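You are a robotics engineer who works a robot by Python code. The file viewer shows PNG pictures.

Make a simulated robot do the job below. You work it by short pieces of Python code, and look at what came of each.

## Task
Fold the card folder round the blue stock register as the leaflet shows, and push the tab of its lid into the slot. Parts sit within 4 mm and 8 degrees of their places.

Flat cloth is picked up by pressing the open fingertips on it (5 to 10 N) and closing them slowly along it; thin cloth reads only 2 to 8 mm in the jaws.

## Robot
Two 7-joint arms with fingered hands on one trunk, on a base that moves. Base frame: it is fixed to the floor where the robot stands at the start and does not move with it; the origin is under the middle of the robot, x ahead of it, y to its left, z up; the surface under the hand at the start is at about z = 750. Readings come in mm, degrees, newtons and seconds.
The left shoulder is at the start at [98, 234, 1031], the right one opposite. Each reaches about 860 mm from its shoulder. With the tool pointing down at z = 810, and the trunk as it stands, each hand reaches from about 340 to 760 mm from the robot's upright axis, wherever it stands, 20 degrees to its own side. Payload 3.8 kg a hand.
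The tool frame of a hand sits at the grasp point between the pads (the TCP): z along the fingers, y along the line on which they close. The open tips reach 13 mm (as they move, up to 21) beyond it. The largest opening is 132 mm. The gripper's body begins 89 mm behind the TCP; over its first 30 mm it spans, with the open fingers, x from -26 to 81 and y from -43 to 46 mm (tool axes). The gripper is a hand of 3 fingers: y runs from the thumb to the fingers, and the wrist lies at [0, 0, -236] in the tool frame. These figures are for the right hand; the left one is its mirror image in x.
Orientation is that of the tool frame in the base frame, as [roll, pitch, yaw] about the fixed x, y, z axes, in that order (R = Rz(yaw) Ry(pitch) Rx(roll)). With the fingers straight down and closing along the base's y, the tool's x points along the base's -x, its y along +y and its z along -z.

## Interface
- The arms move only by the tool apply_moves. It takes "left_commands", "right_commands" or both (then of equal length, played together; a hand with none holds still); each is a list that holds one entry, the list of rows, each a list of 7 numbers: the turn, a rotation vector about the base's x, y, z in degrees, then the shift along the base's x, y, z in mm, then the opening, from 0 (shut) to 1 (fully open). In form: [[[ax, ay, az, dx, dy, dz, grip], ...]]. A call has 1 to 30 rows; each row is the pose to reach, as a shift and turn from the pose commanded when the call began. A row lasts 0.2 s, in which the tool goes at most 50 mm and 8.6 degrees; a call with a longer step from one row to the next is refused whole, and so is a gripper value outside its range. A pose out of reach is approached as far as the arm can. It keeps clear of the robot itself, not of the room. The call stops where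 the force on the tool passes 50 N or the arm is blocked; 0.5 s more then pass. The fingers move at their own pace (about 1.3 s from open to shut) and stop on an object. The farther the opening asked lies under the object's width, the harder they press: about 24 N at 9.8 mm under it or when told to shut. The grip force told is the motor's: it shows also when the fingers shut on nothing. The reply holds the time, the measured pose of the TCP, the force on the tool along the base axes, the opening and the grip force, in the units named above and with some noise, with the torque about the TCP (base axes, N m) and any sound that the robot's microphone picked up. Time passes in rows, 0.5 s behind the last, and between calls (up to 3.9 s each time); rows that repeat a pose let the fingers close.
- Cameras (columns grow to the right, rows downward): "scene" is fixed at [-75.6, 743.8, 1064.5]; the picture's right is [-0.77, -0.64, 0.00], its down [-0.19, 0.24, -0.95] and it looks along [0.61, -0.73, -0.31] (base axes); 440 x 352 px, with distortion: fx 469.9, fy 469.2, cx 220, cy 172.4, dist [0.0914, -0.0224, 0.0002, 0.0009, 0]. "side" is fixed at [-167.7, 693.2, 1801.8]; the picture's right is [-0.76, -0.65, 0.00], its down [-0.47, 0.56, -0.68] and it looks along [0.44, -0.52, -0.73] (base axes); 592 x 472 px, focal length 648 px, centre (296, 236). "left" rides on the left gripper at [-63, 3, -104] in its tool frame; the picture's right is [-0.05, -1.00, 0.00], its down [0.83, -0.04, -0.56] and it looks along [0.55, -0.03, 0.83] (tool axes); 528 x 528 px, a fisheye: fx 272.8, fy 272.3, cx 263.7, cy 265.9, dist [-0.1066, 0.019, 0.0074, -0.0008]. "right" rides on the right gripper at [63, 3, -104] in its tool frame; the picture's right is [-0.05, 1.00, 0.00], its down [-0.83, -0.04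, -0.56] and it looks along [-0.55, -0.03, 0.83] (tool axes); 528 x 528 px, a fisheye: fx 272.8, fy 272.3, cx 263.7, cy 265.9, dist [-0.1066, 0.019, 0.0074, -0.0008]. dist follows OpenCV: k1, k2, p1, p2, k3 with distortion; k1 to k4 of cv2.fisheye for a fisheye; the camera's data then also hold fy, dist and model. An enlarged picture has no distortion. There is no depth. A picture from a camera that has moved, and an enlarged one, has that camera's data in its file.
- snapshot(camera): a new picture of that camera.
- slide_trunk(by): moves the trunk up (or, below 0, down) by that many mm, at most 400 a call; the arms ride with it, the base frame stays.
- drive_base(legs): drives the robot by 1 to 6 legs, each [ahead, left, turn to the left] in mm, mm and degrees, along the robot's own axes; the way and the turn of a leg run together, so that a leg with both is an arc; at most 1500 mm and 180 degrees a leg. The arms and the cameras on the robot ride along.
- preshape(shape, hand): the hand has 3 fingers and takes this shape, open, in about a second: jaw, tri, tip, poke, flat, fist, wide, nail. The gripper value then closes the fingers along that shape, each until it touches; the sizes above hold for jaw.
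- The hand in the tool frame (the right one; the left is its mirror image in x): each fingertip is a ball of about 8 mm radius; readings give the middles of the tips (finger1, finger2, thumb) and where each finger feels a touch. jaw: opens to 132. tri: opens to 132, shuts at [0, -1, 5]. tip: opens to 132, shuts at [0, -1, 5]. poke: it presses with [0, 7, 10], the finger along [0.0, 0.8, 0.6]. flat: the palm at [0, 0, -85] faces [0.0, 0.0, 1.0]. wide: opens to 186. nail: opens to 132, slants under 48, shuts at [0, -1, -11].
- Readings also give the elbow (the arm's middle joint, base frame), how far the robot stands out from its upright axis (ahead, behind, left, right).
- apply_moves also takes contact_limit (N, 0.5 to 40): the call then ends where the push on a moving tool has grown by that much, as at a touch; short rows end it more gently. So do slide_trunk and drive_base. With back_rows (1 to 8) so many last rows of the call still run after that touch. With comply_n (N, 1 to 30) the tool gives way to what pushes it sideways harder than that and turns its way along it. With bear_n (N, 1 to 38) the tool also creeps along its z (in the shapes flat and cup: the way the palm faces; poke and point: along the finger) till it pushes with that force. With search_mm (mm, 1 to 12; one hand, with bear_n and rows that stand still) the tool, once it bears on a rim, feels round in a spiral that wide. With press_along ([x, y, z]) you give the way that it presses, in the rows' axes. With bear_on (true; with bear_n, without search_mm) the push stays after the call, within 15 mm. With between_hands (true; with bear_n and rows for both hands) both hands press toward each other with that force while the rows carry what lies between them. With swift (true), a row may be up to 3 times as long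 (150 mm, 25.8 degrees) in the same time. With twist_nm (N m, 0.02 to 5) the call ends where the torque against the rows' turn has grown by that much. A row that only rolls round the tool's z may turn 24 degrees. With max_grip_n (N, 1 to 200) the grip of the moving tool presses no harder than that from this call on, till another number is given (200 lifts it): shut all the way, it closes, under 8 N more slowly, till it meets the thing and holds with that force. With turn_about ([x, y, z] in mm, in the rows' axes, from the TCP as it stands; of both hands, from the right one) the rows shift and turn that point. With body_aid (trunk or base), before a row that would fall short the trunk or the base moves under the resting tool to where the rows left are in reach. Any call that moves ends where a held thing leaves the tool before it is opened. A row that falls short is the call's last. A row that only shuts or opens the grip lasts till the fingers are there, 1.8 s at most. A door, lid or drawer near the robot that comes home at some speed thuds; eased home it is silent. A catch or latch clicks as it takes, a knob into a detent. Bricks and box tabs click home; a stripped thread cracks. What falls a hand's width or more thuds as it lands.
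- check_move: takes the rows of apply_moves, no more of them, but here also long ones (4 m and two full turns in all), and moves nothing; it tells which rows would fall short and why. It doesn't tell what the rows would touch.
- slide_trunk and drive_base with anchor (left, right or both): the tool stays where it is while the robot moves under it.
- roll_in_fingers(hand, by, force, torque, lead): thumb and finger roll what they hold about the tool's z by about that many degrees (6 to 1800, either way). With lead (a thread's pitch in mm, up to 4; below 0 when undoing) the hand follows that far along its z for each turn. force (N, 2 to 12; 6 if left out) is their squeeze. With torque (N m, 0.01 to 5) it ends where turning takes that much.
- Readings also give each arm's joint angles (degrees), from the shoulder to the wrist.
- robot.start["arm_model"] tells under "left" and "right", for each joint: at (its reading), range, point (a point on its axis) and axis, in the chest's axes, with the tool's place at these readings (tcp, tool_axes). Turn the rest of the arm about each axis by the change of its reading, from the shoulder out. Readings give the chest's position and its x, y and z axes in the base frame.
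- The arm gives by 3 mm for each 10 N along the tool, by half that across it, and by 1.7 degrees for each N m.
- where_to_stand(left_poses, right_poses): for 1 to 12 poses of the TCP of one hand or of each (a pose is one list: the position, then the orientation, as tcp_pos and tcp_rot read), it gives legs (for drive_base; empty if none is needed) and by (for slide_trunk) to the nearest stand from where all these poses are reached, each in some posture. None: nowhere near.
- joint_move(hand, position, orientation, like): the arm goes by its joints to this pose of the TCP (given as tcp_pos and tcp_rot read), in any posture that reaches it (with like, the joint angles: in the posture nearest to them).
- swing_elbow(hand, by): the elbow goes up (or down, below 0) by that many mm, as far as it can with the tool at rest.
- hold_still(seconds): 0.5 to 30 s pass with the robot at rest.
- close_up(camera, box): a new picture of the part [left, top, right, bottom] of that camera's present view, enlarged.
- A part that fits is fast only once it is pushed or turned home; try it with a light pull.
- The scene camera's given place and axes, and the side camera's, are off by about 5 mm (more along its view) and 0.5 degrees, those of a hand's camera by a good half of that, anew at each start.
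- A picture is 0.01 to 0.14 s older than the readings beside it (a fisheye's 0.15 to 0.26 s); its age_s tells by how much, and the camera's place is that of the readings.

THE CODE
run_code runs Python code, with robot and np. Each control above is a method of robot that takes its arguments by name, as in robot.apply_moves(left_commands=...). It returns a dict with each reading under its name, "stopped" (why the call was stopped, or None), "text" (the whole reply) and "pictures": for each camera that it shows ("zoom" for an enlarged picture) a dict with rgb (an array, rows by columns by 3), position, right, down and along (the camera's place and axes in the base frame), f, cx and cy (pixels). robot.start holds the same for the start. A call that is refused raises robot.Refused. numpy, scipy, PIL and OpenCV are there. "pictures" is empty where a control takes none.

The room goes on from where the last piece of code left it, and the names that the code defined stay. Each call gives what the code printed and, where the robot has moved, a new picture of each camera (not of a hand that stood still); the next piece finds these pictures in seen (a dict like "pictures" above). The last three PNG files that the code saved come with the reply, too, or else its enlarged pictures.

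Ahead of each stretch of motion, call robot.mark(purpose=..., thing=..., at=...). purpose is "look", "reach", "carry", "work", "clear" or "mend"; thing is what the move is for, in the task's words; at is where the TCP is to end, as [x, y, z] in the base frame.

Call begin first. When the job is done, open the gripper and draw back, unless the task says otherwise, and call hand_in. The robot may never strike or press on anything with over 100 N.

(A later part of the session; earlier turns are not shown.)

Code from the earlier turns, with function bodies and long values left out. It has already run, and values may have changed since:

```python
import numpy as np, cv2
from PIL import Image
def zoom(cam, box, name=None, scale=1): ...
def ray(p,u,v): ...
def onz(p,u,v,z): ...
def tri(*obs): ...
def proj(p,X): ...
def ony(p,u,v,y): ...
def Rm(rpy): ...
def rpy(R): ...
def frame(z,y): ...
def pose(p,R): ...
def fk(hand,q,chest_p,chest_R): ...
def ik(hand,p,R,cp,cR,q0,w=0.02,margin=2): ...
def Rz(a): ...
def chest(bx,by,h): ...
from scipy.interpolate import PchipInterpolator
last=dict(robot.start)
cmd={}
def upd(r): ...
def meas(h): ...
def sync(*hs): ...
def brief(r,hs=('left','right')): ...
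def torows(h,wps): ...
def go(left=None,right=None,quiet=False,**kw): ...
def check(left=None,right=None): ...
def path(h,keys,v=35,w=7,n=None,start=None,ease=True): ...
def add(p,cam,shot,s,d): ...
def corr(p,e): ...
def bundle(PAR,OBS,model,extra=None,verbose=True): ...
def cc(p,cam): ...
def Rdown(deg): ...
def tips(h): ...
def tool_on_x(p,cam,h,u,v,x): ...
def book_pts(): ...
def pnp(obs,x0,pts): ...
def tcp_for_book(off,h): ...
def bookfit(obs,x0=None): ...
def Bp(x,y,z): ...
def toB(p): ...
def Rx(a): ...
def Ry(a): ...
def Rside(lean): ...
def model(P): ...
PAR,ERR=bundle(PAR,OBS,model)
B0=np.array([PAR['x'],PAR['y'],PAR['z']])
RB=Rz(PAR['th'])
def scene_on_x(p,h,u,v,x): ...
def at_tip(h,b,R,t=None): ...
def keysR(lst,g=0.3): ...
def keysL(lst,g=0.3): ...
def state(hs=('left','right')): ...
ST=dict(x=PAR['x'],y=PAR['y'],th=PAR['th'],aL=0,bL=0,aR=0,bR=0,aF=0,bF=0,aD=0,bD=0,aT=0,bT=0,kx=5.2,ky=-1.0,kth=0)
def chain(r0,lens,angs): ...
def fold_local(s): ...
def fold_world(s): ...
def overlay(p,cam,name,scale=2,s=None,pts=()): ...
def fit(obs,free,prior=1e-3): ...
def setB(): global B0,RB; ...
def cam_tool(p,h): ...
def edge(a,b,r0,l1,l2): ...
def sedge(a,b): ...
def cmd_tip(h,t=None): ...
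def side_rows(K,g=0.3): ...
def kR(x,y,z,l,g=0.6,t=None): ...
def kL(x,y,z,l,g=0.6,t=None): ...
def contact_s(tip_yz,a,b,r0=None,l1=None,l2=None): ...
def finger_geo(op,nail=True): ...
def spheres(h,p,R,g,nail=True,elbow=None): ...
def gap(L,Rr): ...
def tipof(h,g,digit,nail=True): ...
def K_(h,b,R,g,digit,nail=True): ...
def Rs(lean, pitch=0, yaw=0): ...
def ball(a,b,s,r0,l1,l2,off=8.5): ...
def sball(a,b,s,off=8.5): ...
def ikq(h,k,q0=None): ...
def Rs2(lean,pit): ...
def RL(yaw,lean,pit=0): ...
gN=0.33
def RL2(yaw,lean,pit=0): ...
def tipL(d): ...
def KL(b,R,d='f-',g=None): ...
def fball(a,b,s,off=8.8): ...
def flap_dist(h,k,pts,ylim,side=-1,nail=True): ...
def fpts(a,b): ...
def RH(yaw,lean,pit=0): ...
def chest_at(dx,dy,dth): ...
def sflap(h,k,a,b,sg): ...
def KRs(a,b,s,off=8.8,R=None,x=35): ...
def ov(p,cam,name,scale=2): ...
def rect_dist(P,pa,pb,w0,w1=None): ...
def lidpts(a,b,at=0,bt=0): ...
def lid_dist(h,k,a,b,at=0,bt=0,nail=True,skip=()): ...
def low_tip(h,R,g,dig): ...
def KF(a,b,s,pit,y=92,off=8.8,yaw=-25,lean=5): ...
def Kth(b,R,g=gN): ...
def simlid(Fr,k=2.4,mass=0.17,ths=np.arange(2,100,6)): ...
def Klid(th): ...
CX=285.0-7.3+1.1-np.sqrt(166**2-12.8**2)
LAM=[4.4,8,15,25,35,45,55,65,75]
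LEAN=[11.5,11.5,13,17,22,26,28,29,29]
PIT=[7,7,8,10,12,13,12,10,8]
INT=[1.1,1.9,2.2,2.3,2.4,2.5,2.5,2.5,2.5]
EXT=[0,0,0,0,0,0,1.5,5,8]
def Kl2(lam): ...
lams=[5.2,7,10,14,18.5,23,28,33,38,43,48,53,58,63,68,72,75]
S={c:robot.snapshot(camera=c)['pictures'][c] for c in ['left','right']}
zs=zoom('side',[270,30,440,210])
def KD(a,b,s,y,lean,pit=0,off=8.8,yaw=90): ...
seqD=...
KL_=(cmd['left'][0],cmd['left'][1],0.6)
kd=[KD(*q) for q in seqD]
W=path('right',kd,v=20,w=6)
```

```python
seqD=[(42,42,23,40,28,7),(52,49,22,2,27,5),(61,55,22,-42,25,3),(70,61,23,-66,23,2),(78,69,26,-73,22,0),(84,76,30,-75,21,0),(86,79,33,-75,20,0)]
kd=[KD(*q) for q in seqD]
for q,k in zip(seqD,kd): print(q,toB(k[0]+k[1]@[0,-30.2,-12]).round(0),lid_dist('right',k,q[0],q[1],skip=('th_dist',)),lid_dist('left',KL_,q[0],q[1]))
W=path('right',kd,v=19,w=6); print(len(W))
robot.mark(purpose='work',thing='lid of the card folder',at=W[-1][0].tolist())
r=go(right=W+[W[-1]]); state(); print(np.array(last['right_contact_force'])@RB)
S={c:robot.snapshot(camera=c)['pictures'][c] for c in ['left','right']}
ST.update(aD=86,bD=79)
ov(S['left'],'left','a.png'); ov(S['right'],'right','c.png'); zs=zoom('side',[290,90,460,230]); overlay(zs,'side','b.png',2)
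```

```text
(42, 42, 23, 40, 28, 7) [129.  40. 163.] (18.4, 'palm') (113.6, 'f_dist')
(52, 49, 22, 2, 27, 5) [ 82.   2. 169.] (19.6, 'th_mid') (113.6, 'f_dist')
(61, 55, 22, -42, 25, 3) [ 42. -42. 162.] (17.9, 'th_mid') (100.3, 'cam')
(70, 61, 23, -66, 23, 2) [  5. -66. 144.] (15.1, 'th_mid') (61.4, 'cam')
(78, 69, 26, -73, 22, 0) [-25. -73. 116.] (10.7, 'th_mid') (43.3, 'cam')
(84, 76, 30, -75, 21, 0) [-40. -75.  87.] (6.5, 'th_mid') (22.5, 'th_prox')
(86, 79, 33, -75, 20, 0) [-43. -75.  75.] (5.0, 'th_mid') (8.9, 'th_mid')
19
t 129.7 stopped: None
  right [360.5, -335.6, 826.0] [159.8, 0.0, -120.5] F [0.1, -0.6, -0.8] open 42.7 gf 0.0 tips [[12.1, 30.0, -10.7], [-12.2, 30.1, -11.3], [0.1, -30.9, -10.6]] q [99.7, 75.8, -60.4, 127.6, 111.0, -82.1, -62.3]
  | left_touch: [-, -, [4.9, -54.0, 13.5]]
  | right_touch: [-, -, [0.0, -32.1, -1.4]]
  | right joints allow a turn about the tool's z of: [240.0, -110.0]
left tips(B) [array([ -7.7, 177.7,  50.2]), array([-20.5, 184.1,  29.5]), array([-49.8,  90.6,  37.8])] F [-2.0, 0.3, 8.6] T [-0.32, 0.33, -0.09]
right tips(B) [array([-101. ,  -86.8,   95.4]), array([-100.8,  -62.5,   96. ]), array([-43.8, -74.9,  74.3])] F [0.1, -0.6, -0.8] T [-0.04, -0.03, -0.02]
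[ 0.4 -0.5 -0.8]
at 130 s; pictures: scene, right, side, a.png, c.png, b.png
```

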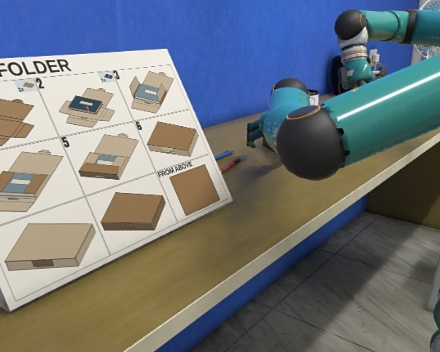

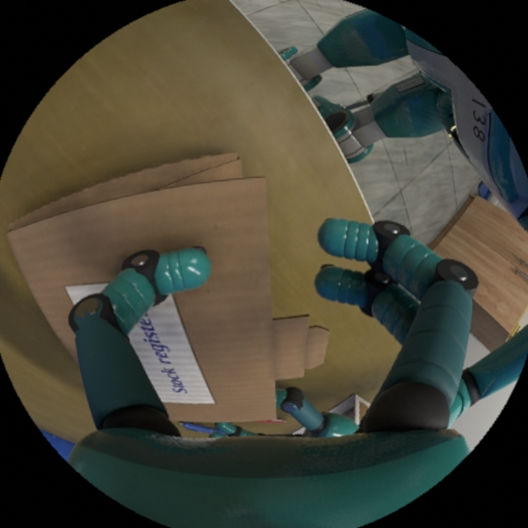

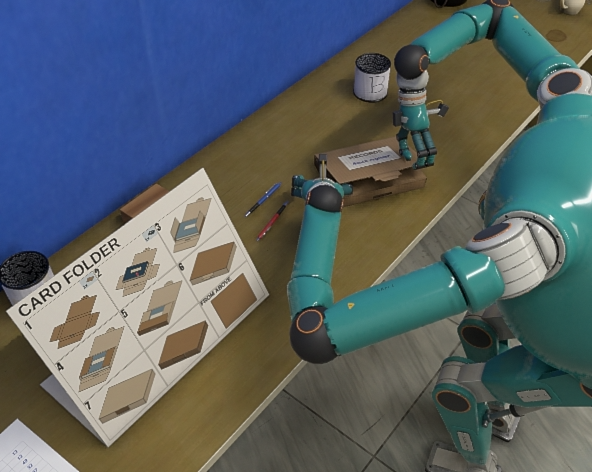

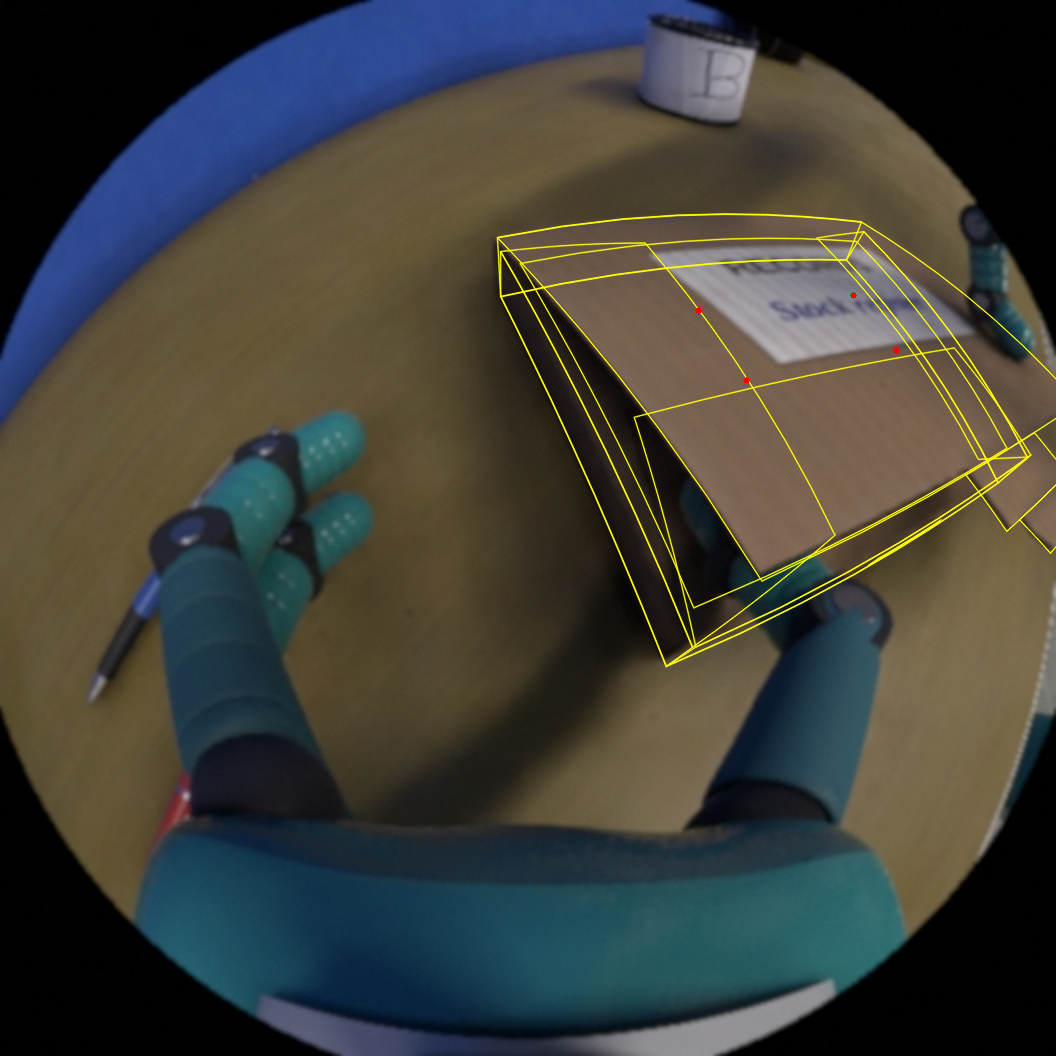

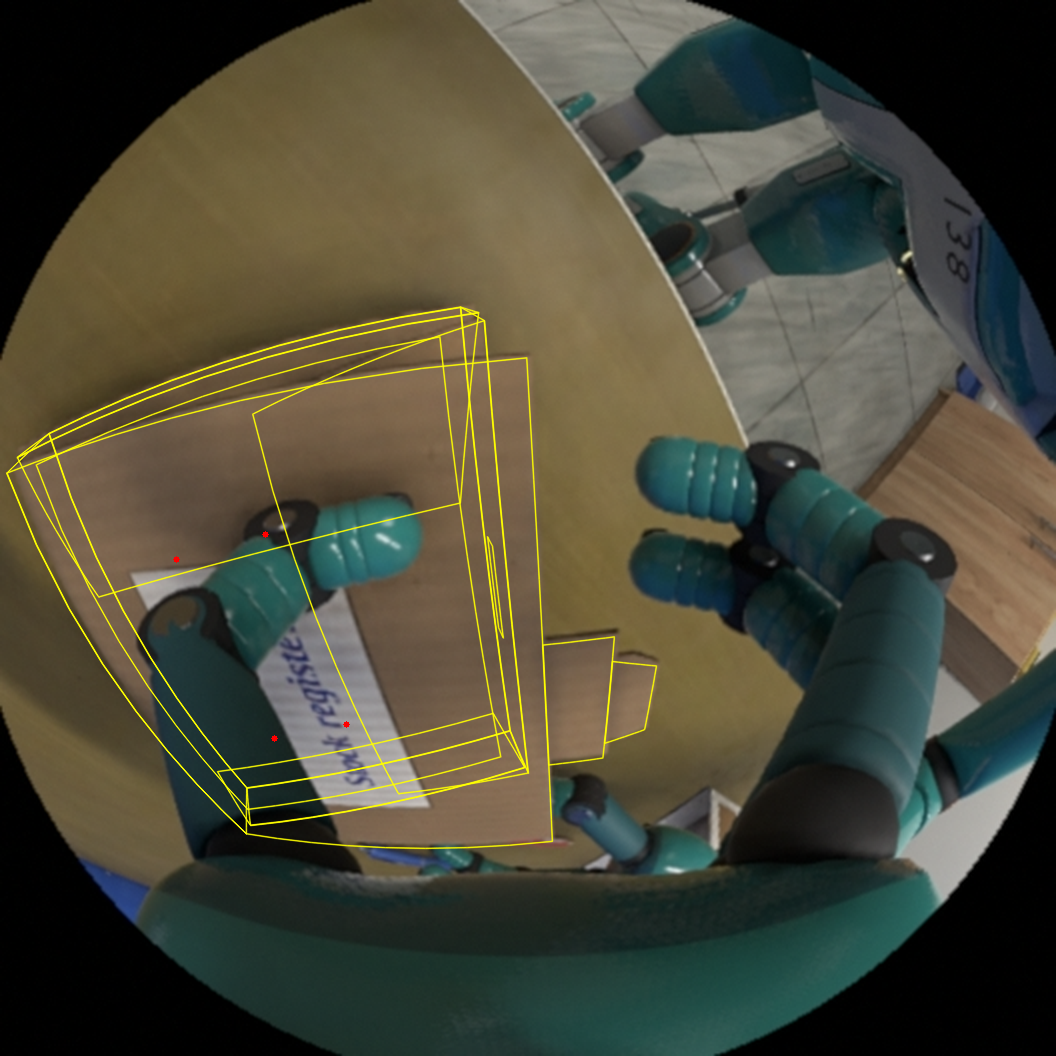

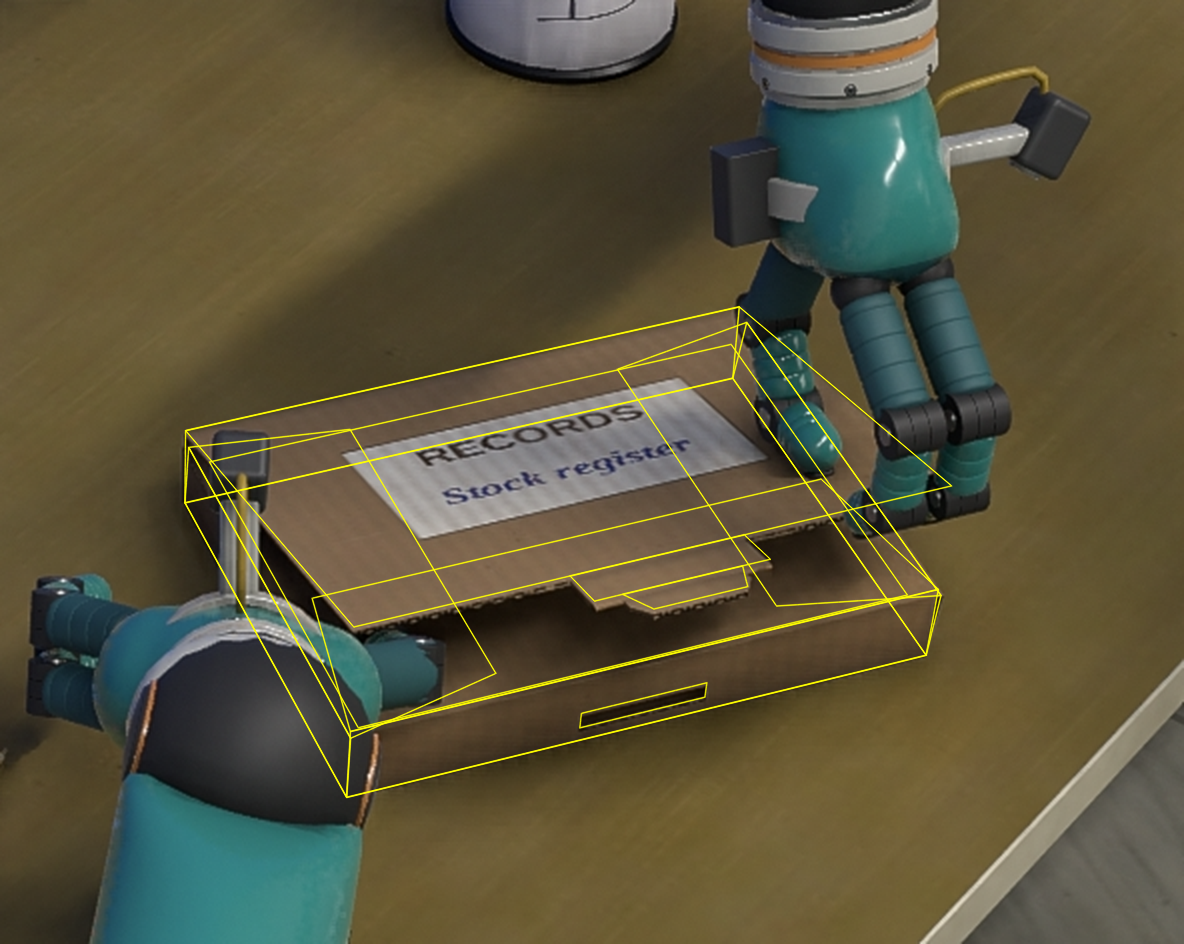

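```python
Cs=cc(zs,'side')
full=robot.snapshot(camera='side')['pictures']['side']; Cf=cc(full,'side')
PENS=[(onz(Cf,291,201,755),onz(Cf,258,239,755)),(onz(Cf,280,184,755),onz(Cf,246,216,755))]; print(PENS,[toB(a) for p in PENS for a in p])
def seg_d(P,a,b):
    d=b-a; t=np.clip((P-a)@d/(d@d),0,1); return np.linalg.norm(P-a-np.outer(t,d),axis=1)
def room(h,k):
    Cc,rr,nn=spheres(h,*k); P=(Cc-B0)@RB
    pen=min((seg_d(Cc,a,b)-rr-6).min() for a,b in PENS)
    box=np.linalg.norm(np.maximum(np.abs(P-[0,0,16])-[82,111.3,15.8],0),axis=1)-rr
    oth=np.array([not n.startswith('th_d') for n in nn])
    return dict(pen=round(float(pen),1),table=round(float((P[:,2]+0.8-rr).min()),1),box=round(float(box.min()),1),box_oth=round(float(box[oth].min()),1))
def KLt(b,yaw,lean,pit): return K_('left',b,RH(yaw,lean,pit),0.6,'th')
print(toB(cmd['left'][0]+cmd['left'][1]@tipof('left',0.6,'th')))
kl=[KLt((-50,91,41.5),-25,5,55),KLt((-53,108,42),-26,8,55),KLt((-62,126,41),-28,12,54),KLt((-90,128,35),-32,17,50),KLt((-106,104,27),-38,22,45),KLt((-103,84,24),-42,25,42)]
kp=KLt((-89.5,82,23),-42,25,42)
WL=path('left',kl[:1],n=2)+path('left',kl[1:],v=14,w=5,start=kl[0])+path('left',[kp],n=4,start=kl[-1])
KR_=(cmd['right'][0],cmd['right'][1],gN)
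for k in WL: print(toB(k[0]+k[1]@tipof('left',0.6,'th')).round(0),lid_dist('left',k,86,79),lid_dist('left',k,90,90)[0],room('left',k),gap(k,KR_)[0])
print(ikq('left',kp)); check(left=WL);
```

```text
[(array([ 547.3, -117.1,  755. ]), array([523.6,  21.4, 755. ])), (array([ 605.6, -144. ,  755. ]), array([593. , -12.9, 755. ]))] [array([-25.9, 208.2,   4. ]), array([-116.4,  315.7,    4. ]), array([ 38. , 214.5,   4. ]), array([-39.2, 321.2,   4. ])]
[-49.4  93.2  33. ]
[-50.  92.  37.] (5.4, 'th_mid') -4.9 {'pen': 22.6, 'table': 24.2, 'box': -3.3, 'box_oth': 6.8} 141.2
[-50.  91.  41.] (2.1, 'th_mid') -0.7 {'pen': 26.5, 'table': 28.5, 'box': 0.9, 'box_oth': 11.1} 139.5
[-50.  94.  42.] (2.2, 'th_mid') -0.5 {'pen': 24.9, 'table': 29.2, 'box': 1.1, 'box_oth': 11.2} 142.5
[-52. 104.  42.] (3.3, 'th_mid') -0.2 {'pen': 22.1, 'table': 31.2, 'box': 1.4, 'box_oth': 11.3} 151.1
[-57. 116.  42.] (7.1, 'th_mid') 1.3 {'pen': 22.8, 'table': 33.4, 'box': 2.3, 'box_oth': 11.1} 161.5
[-63. 127.  41.] (14.4, 'th_mid') 8.9 {'pen': 24.4, 'table': 32.9, 'box': 9.1, 'box_oth': 13.5} 170.8
[-75. 131.  38.] (23.4, 'th_mid') 11.7 {'pen': 26.0, 'table': 30.3, 'box': 11.7, 'box_oth': 16.7} 174.1
[-89. 128.  35.] (33.2, 'th_mid') 9.4 {'pen': 30.5, 'table': 27.2, 'box': 10.1, 'box_oth': 23.0} 172.3
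[-99. 120.  32.] (40.4, 'th_dist') 7.5 {'pen': 37.2, 'table': 23.5, 'box': 10.1, 'box_oth': 27.7} 165.5
[-105.  108.   28.] (46.1, 'th_dist') 11.2 {'pen': 45.4, 'table': 19.9, 'box': 14.2, 'box_oth': 32.4} 155.3
[-106.   97.   26.] (48.5, 'th_dist') 13.0 {'pen': 51.6, 'table': 17.7, 'box': 15.4, 'box_oth': 33.1} 145.6
[-104.   87.   24.] (45.8, 'f_dist') 11.7 {'pen': 55.6, 'table': 16.4, 'box': 13.4, 'box_oth': 31.0} 136.3
[-103.   84.   24.] (41.8, 'f_dist') 10.7 {'pen': 56.7, 'table': 16.0, 'box': 12.1, 'box_oth': 29.6} 133.0
[-100.   84.   24.] (41.4, 'f_dist') 8.4 {'pen': 55.1, 'table': 15.8, 'box': 9.4, 'box_oth': 26.9} 132.2
[-96.  83.  23.] (40.6, 'f_dist') 5.3 {'pen': 52.8, 'table': 15.5, 'box': 5.4, 'box_oth': 22.9} 131.1
[-92.  82.  23.] (39.9, 'f_dist') 2.7 {'pen': 50.7, 'table': 15.2, 'box': 1.3, 'box_oth': 18.8} 130.0
[-90.  82.  23.] (39.2, 'th_mid') 1.6 {'pen': 49.5, 'table': 15.0, 'box': -1.4, 'box_oth': 16.1} 129.3
(array([  81.,   60.,  -55.,  130., -136.,   58.,  -74.]), np.float64(0.0), np.float64(0.0), array([-247.,  145.,  200.]))
every row is in reach
left fingertips at the last pose, as now bent (base frame): [[507.0, -150.0, 811.0], [501.0, -133.0, 795.0], [427.0, -194.0, 774.0]]
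at 130 s; pictures: scene, side
```

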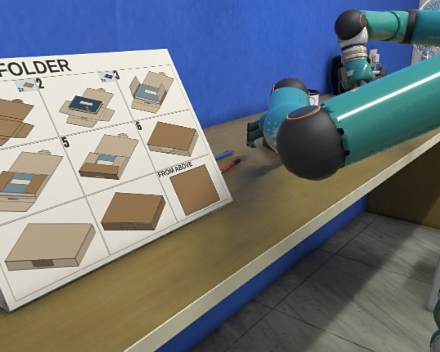

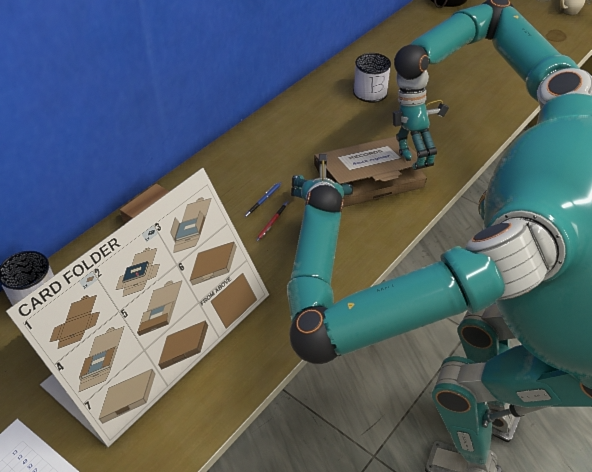

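```python
kl=[KLt((-50,91,40.5),-25,5,55),KLt((-53,108,41),-26,8,55),KLt((-63,127,40),-28,12,54),KLt((-92,129,35),-32,17,50),KLt((-109,100,28),-38,22,45),KLt((-107,66,24.5),-44,26,41)]
kp=KLt((-93,56,23),-46,27,40)
WL=path('left',kl[:1],n=2)+path('left',kl[1:]+[KLt((-101,58,23.3),-45,27,40),kp],v=15,w=5,start=kl[0])
for k in WL[-6:]: print(toB(k[0]+k[1]@tipof('left',0.6,'th')).round(0),lid_dist('left',k,86,79),lid_dist('left',k,90,90),room('left',k),gap(k,KR_)[0])
robot.mark(purpose='work',thing='front wall of the card folder',at=WL[-1][0].tolist())
r=go(left=WL+[WL[-1]]*2); state(); print(np.array(last['left_contact_force'])@RB)
S={c:robot.snapshot(camera=c)['pictures'][c] for c in ['left','right']}
ST.update(aF=84,bF=72)
ov(S['left'],'left','a.png'); ov(S['right'],'right','c.png'); zs=zoom('side',[290,90,460,230]); overlay(zs,'side','b.png',2)
```

```text
[-109.  101.   28.] (47.9, 'th_dist') (14.8, 'th_dist') {'pen': 51.6, 'table': 20.1, 'box': 17.9, 'box_oth': 36.0} 149.4
[-111.   87.   27.] (47.3, 'f_dist') (17.0, 'th_dist') {'pen': 60.0, 'table': 18.6, 'box': 19.8, 'box_oth': 37.6} 137.7
[-110.   73.   25.] (30.5, 'f_dist') (16.3, 'th_dist') {'pen': 67.2, 'table': 17.3, 'box': 18.7, 'box_oth': 36.4} 124.6
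[-104.   61.   24.] (16.2, 'f_dist') (11.2, 'th_dist') {'pen': 72.1, 'table': 15.8, 'box': 12.7, 'box_oth': 30.2} 112.5
[-96.  56.  23.] (10.1, 'f_dist') (5.7, 'th_dist') {'pen': 72.4, 'table': 15.1, 'box': 5.6, 'box_oth': 23.1} 106.3
[-93.  56.  23.] (9.5, 'f_dist') (3.4, 'th_dist') {'pen': 71.0, 'table': 15.0, 'box': 2.1, 'box_oth': 19.7} 104.3
t 133.2 stopped: None
  left [448.9, -189.0, 792.9] [153.3, 39.9, 103.7] F [-2.0, 2.0, -1.2] open 81.0 gf 0.0 tips [[-12.4, 47.4, 6.3], [12.8, 48.0, 6.2], [-0.5, -49.4, 4.3]] q [83.6, 56.6, -57.3, 132.6, -137.6, 63.2, -73.3]
  | left_touch: [-, -, [-4.1, -45.2, 7.7]]
  | right_touch: [-, -, [0.4, -31.9, -2.1]]
  | left joints allow a turn about the tool's z of: [150.0, -310.0]
left tips(B) [array([-42.3, 128.2,  61.9]), array([-55.6, 142.6,  46. ]), array([-92.8,  54.8,  22.2])] F [-2.0, 2.0, -1.2] T [0.06, 0.02, -0.11]
right tips(B) [array([-99.1, -85.8,  95.2]), array([-99. , -61.5,  95.8]), array([-41.9, -73.8,  74.3])] F [0.9, -0.9, 1.4] T [-0.05, -0.07, -0.04]
[-2.7  0.7 -1.2]
at 133 s; pictures: scene, left, side, a.png, c.png, b.png
```

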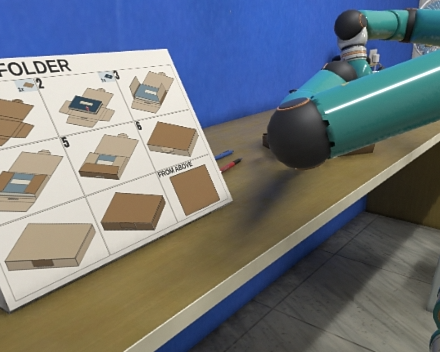

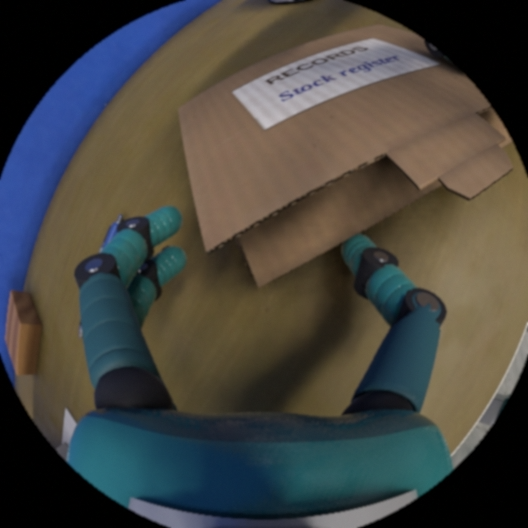

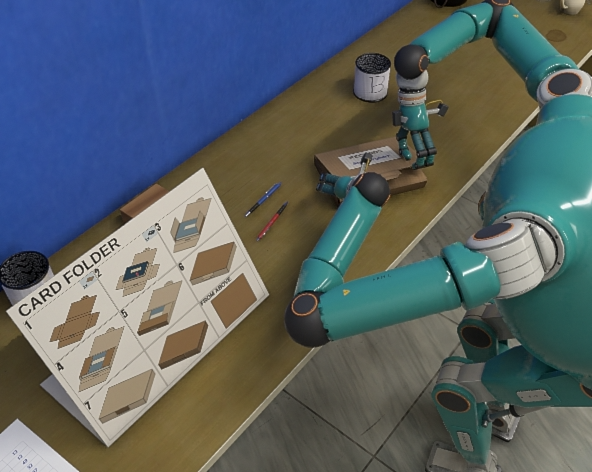

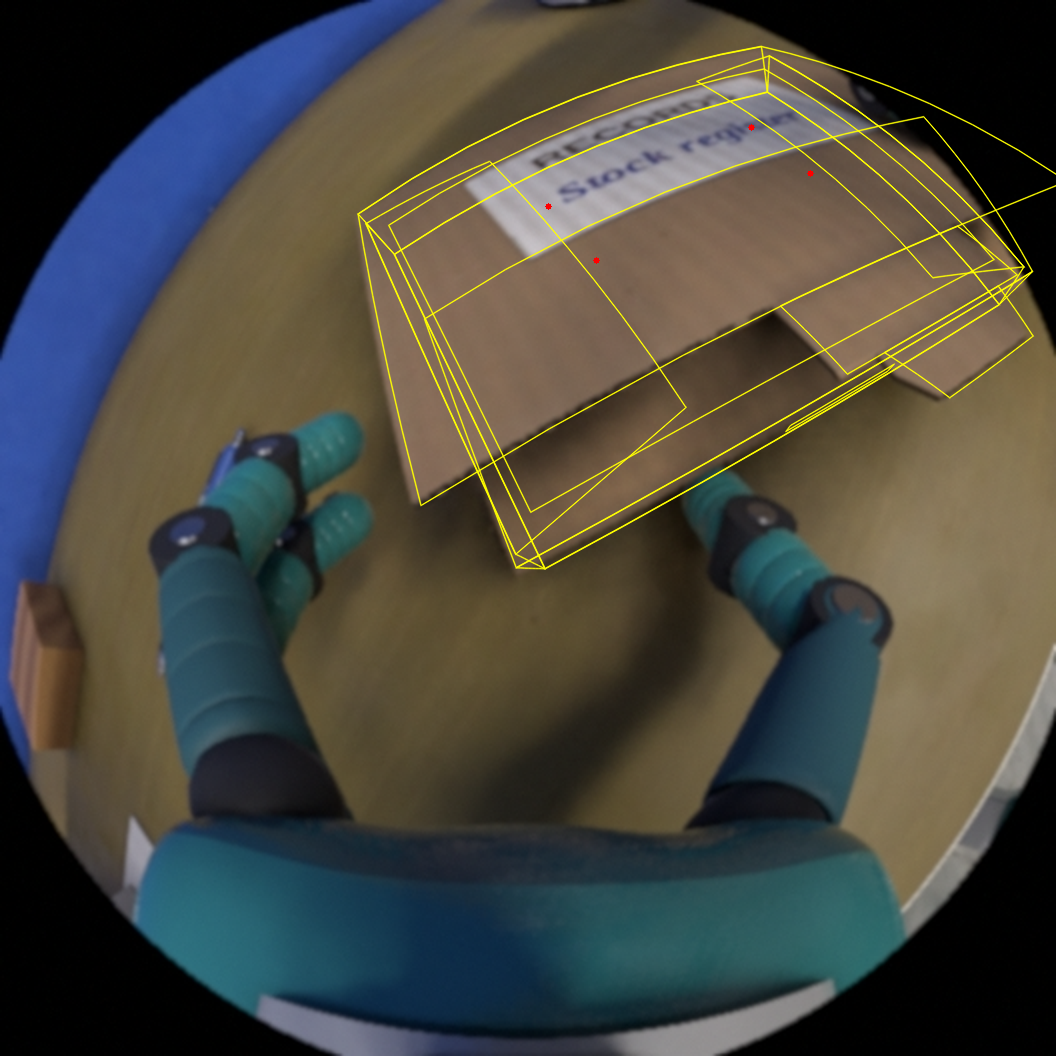

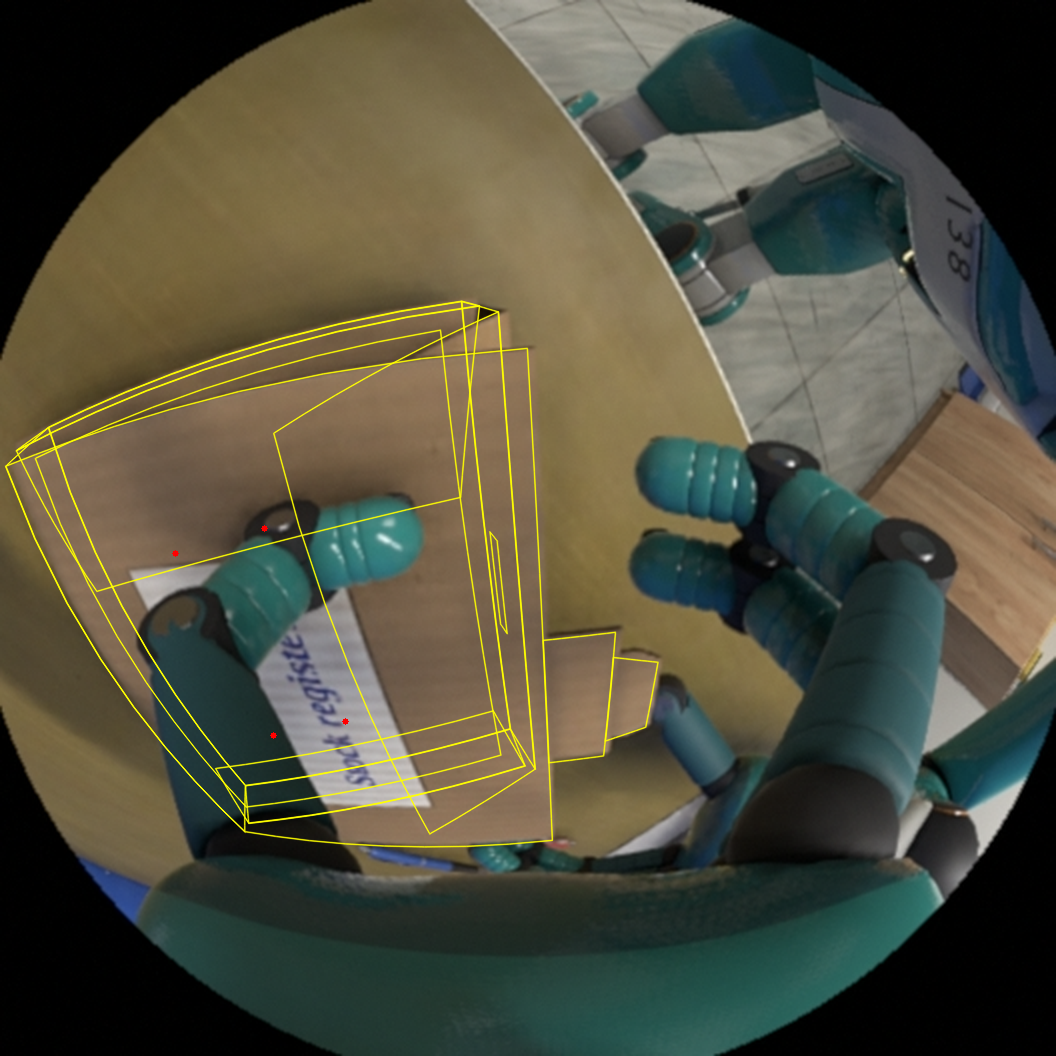

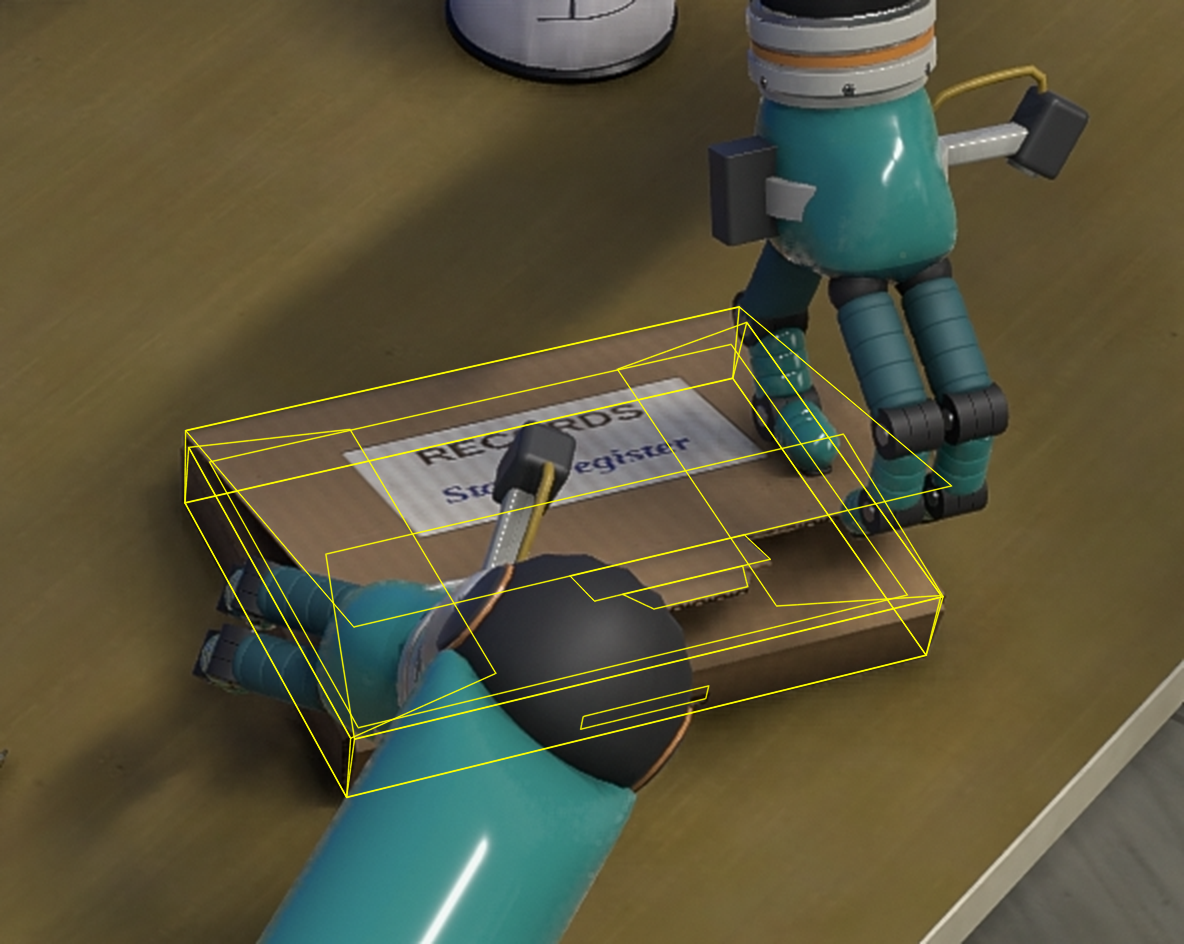

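```python
kd=[KD(88,83,33,-75,20,0,9.0),KD(90.5,86.5,34,-75,20,0,9.0),KD(91.5,88,34.5,-75,20,0,9.0)]
WR=path('right',kd,n=9)
kp2=KLt((-89.0,55,23),-46,27,40)
WL=[kp]*3+path('left',[kp2],n=6)
print([toB(k[0]+k[1]@[0,-30.2,-12]).round(1) for k in kd])
robot.mark(purpose='work',thing='lid of the card folder',at=WR[-1][0].tolist())
r=go(left=WL+[WL[-1]]*3,right=WR); state(); print(np.array(last['left_contact_force'])@RB,np.array(last['right_contact_force'])@RB)
S={c:robot.snapshot(camera=c)['pictures'][c] for c in ['left','right']}
ST.update(aF=90,bF=90,aD=90,bD=90)
ov(S['left'],'left','a.png'); ov(S['right'],'right','c.png'); zs=zoom('side',[290,90,460,230]); overlay(zs,'side','b.png',2)
```

```text
[array([-47.6, -75. ,  62.3]), array([-50.4, -75. ,  48.5]), array([-51.1, -75. ,  42.8])]
t 135.7 stopped: None
  left [451.2, -190.4, 792.8] [153.3, 39.9, 103.7] F [-1.8, 2.2, 0.4] open 80.9 gf 0.0 tips [[-12.4, 47.4, 6.3], [12.8, 48.0, 6.2], [-0.4, -47.7, 3.8]] q [83.9, 56.0, -57.4, 131.9, -137.5, 63.2, -73.5]
  right [354.4, -331.6, 793.2] [160.2, 0.0, -120.6] F [0.8, -0.6, 4.3] open 42.5 gf 0.0 tips [[12.1, 30.0, -10.7], [-12.2, 30.1, -11.3], [0.1, -30.9, -10.6]] q [98.0, 74.4, -63.9, 129.1, 106.0, -78.7, -61.0]
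  | left_touch: [-, -, [-4.5, -44.8, 9.2]]
  | right_touch: [-, -, [-0.3, -55.0, -8.2]]
  | left joints allow a turn about the tool's z of: [150.0, -310.0]
  | right joints allow a turn about the tool's z of: [240.0, -110.0]
left tips(B) [array([-39.7, 128.2,  61.8]), array([-52.9, 142.6,  45.9]), array([-89.8,  56.2,  23. ])] F [-1.8, 2.2, 0.4] T [0.04, 0.03, -0.17]
right tips(B) [array([-108.4,  -86.4,   62.4]), array([-108.2,  -62.1,   63. ]), array([-51.1, -74.6,  41.7])] F [0.8, -0.6, 4.3] T [-0.1, -0.24, -0.02]
[-2.7  1.   0.4] [ 1.  -0.1  4.3]
at 136 s; pictures: scene, right, left, side, a.png, c.png, b.png
```

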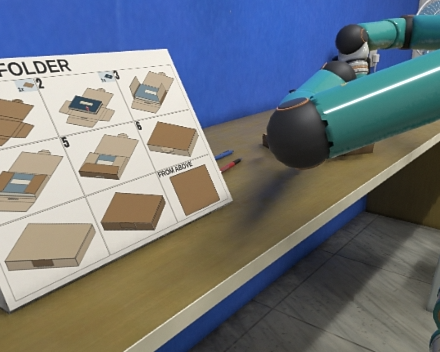

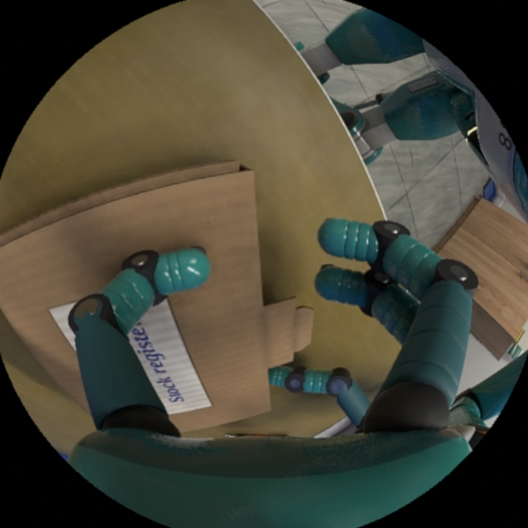

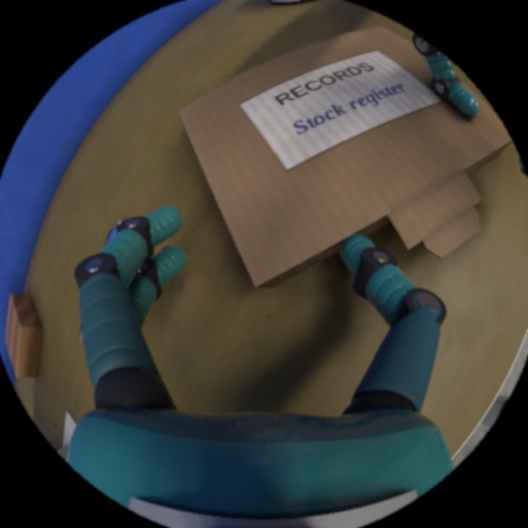

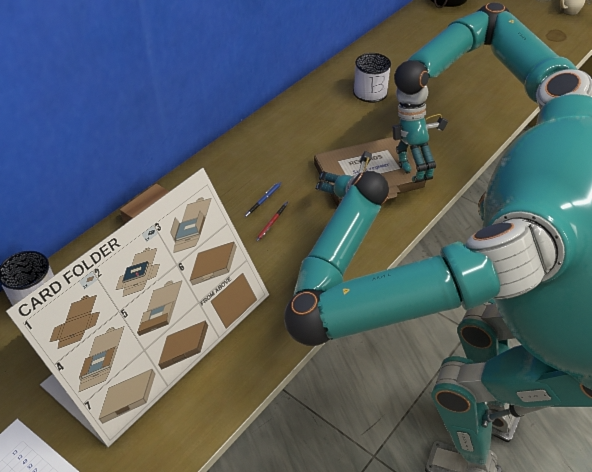

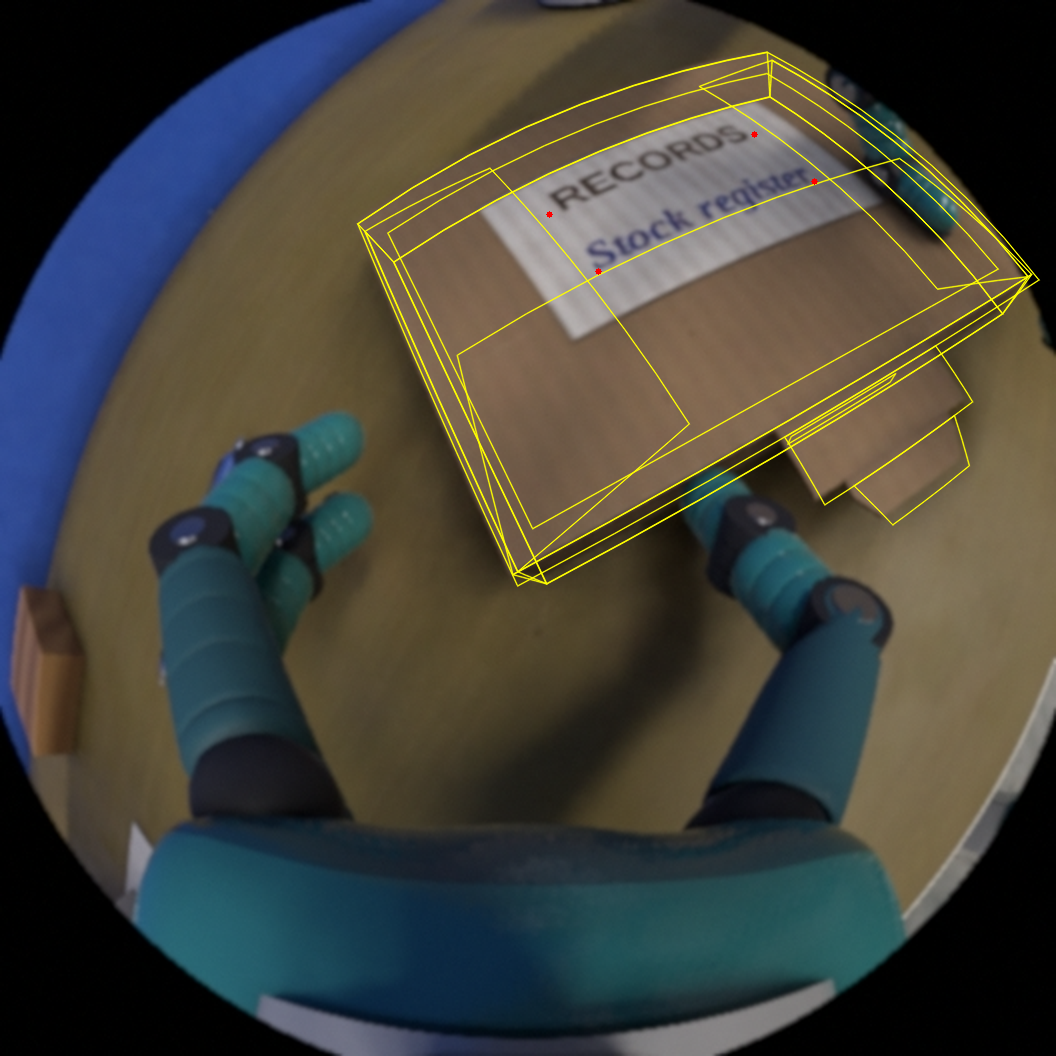

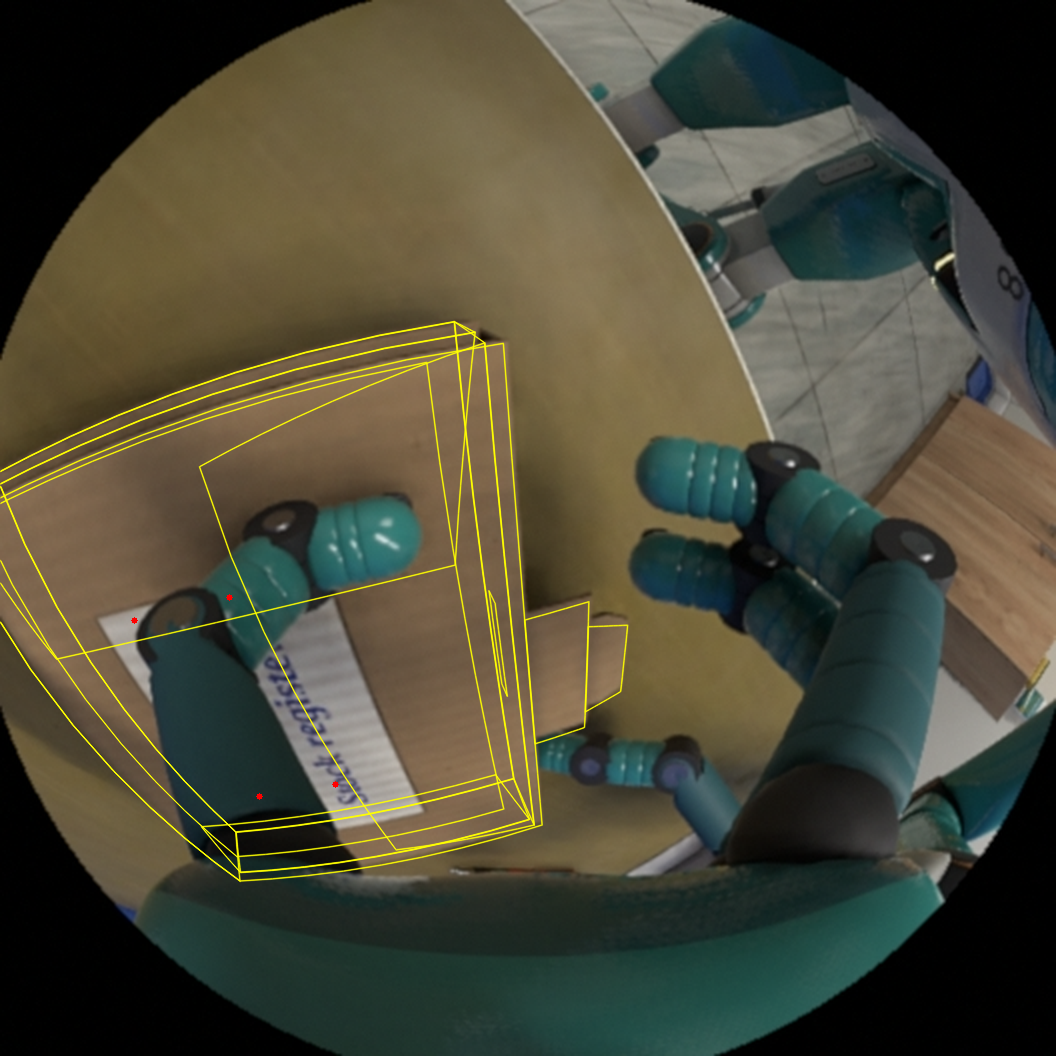

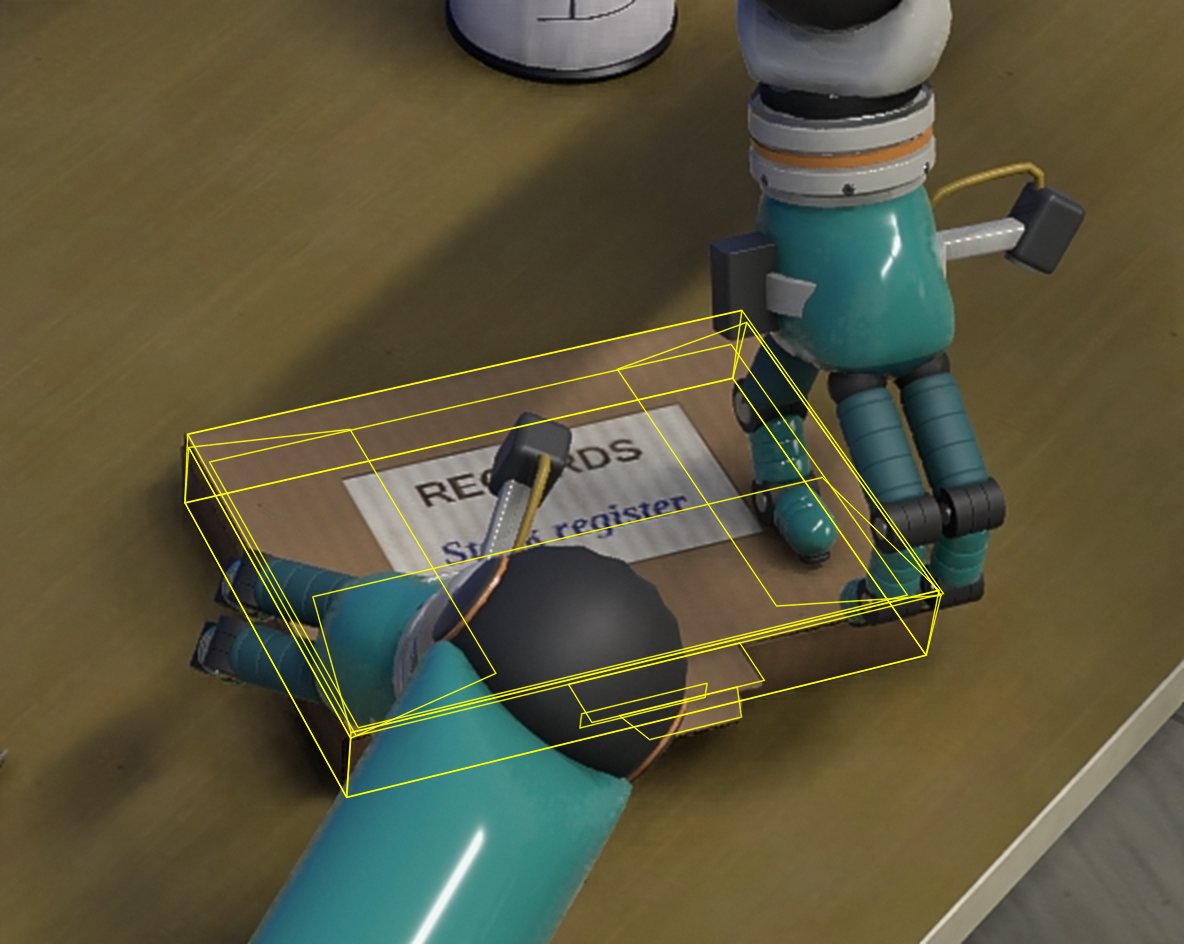

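```python
zr=zoom('right',[205,140,285,220]); Image.fromarray(zr['rgb']).resize((1056,1056),Image.LANCZOS).save('a.png')
zl=zoom('left',[215,240,305,330]); Image.fromarray(zl['rgb']).resize((1056,1056),Image.LANCZOS).save('b.png')
zt=zoom('right',[250,280,350,400]); overlay(zt,'right','c.png',2)
```

```text
at 136 s; pictures: a.png, b.png, c.png
```

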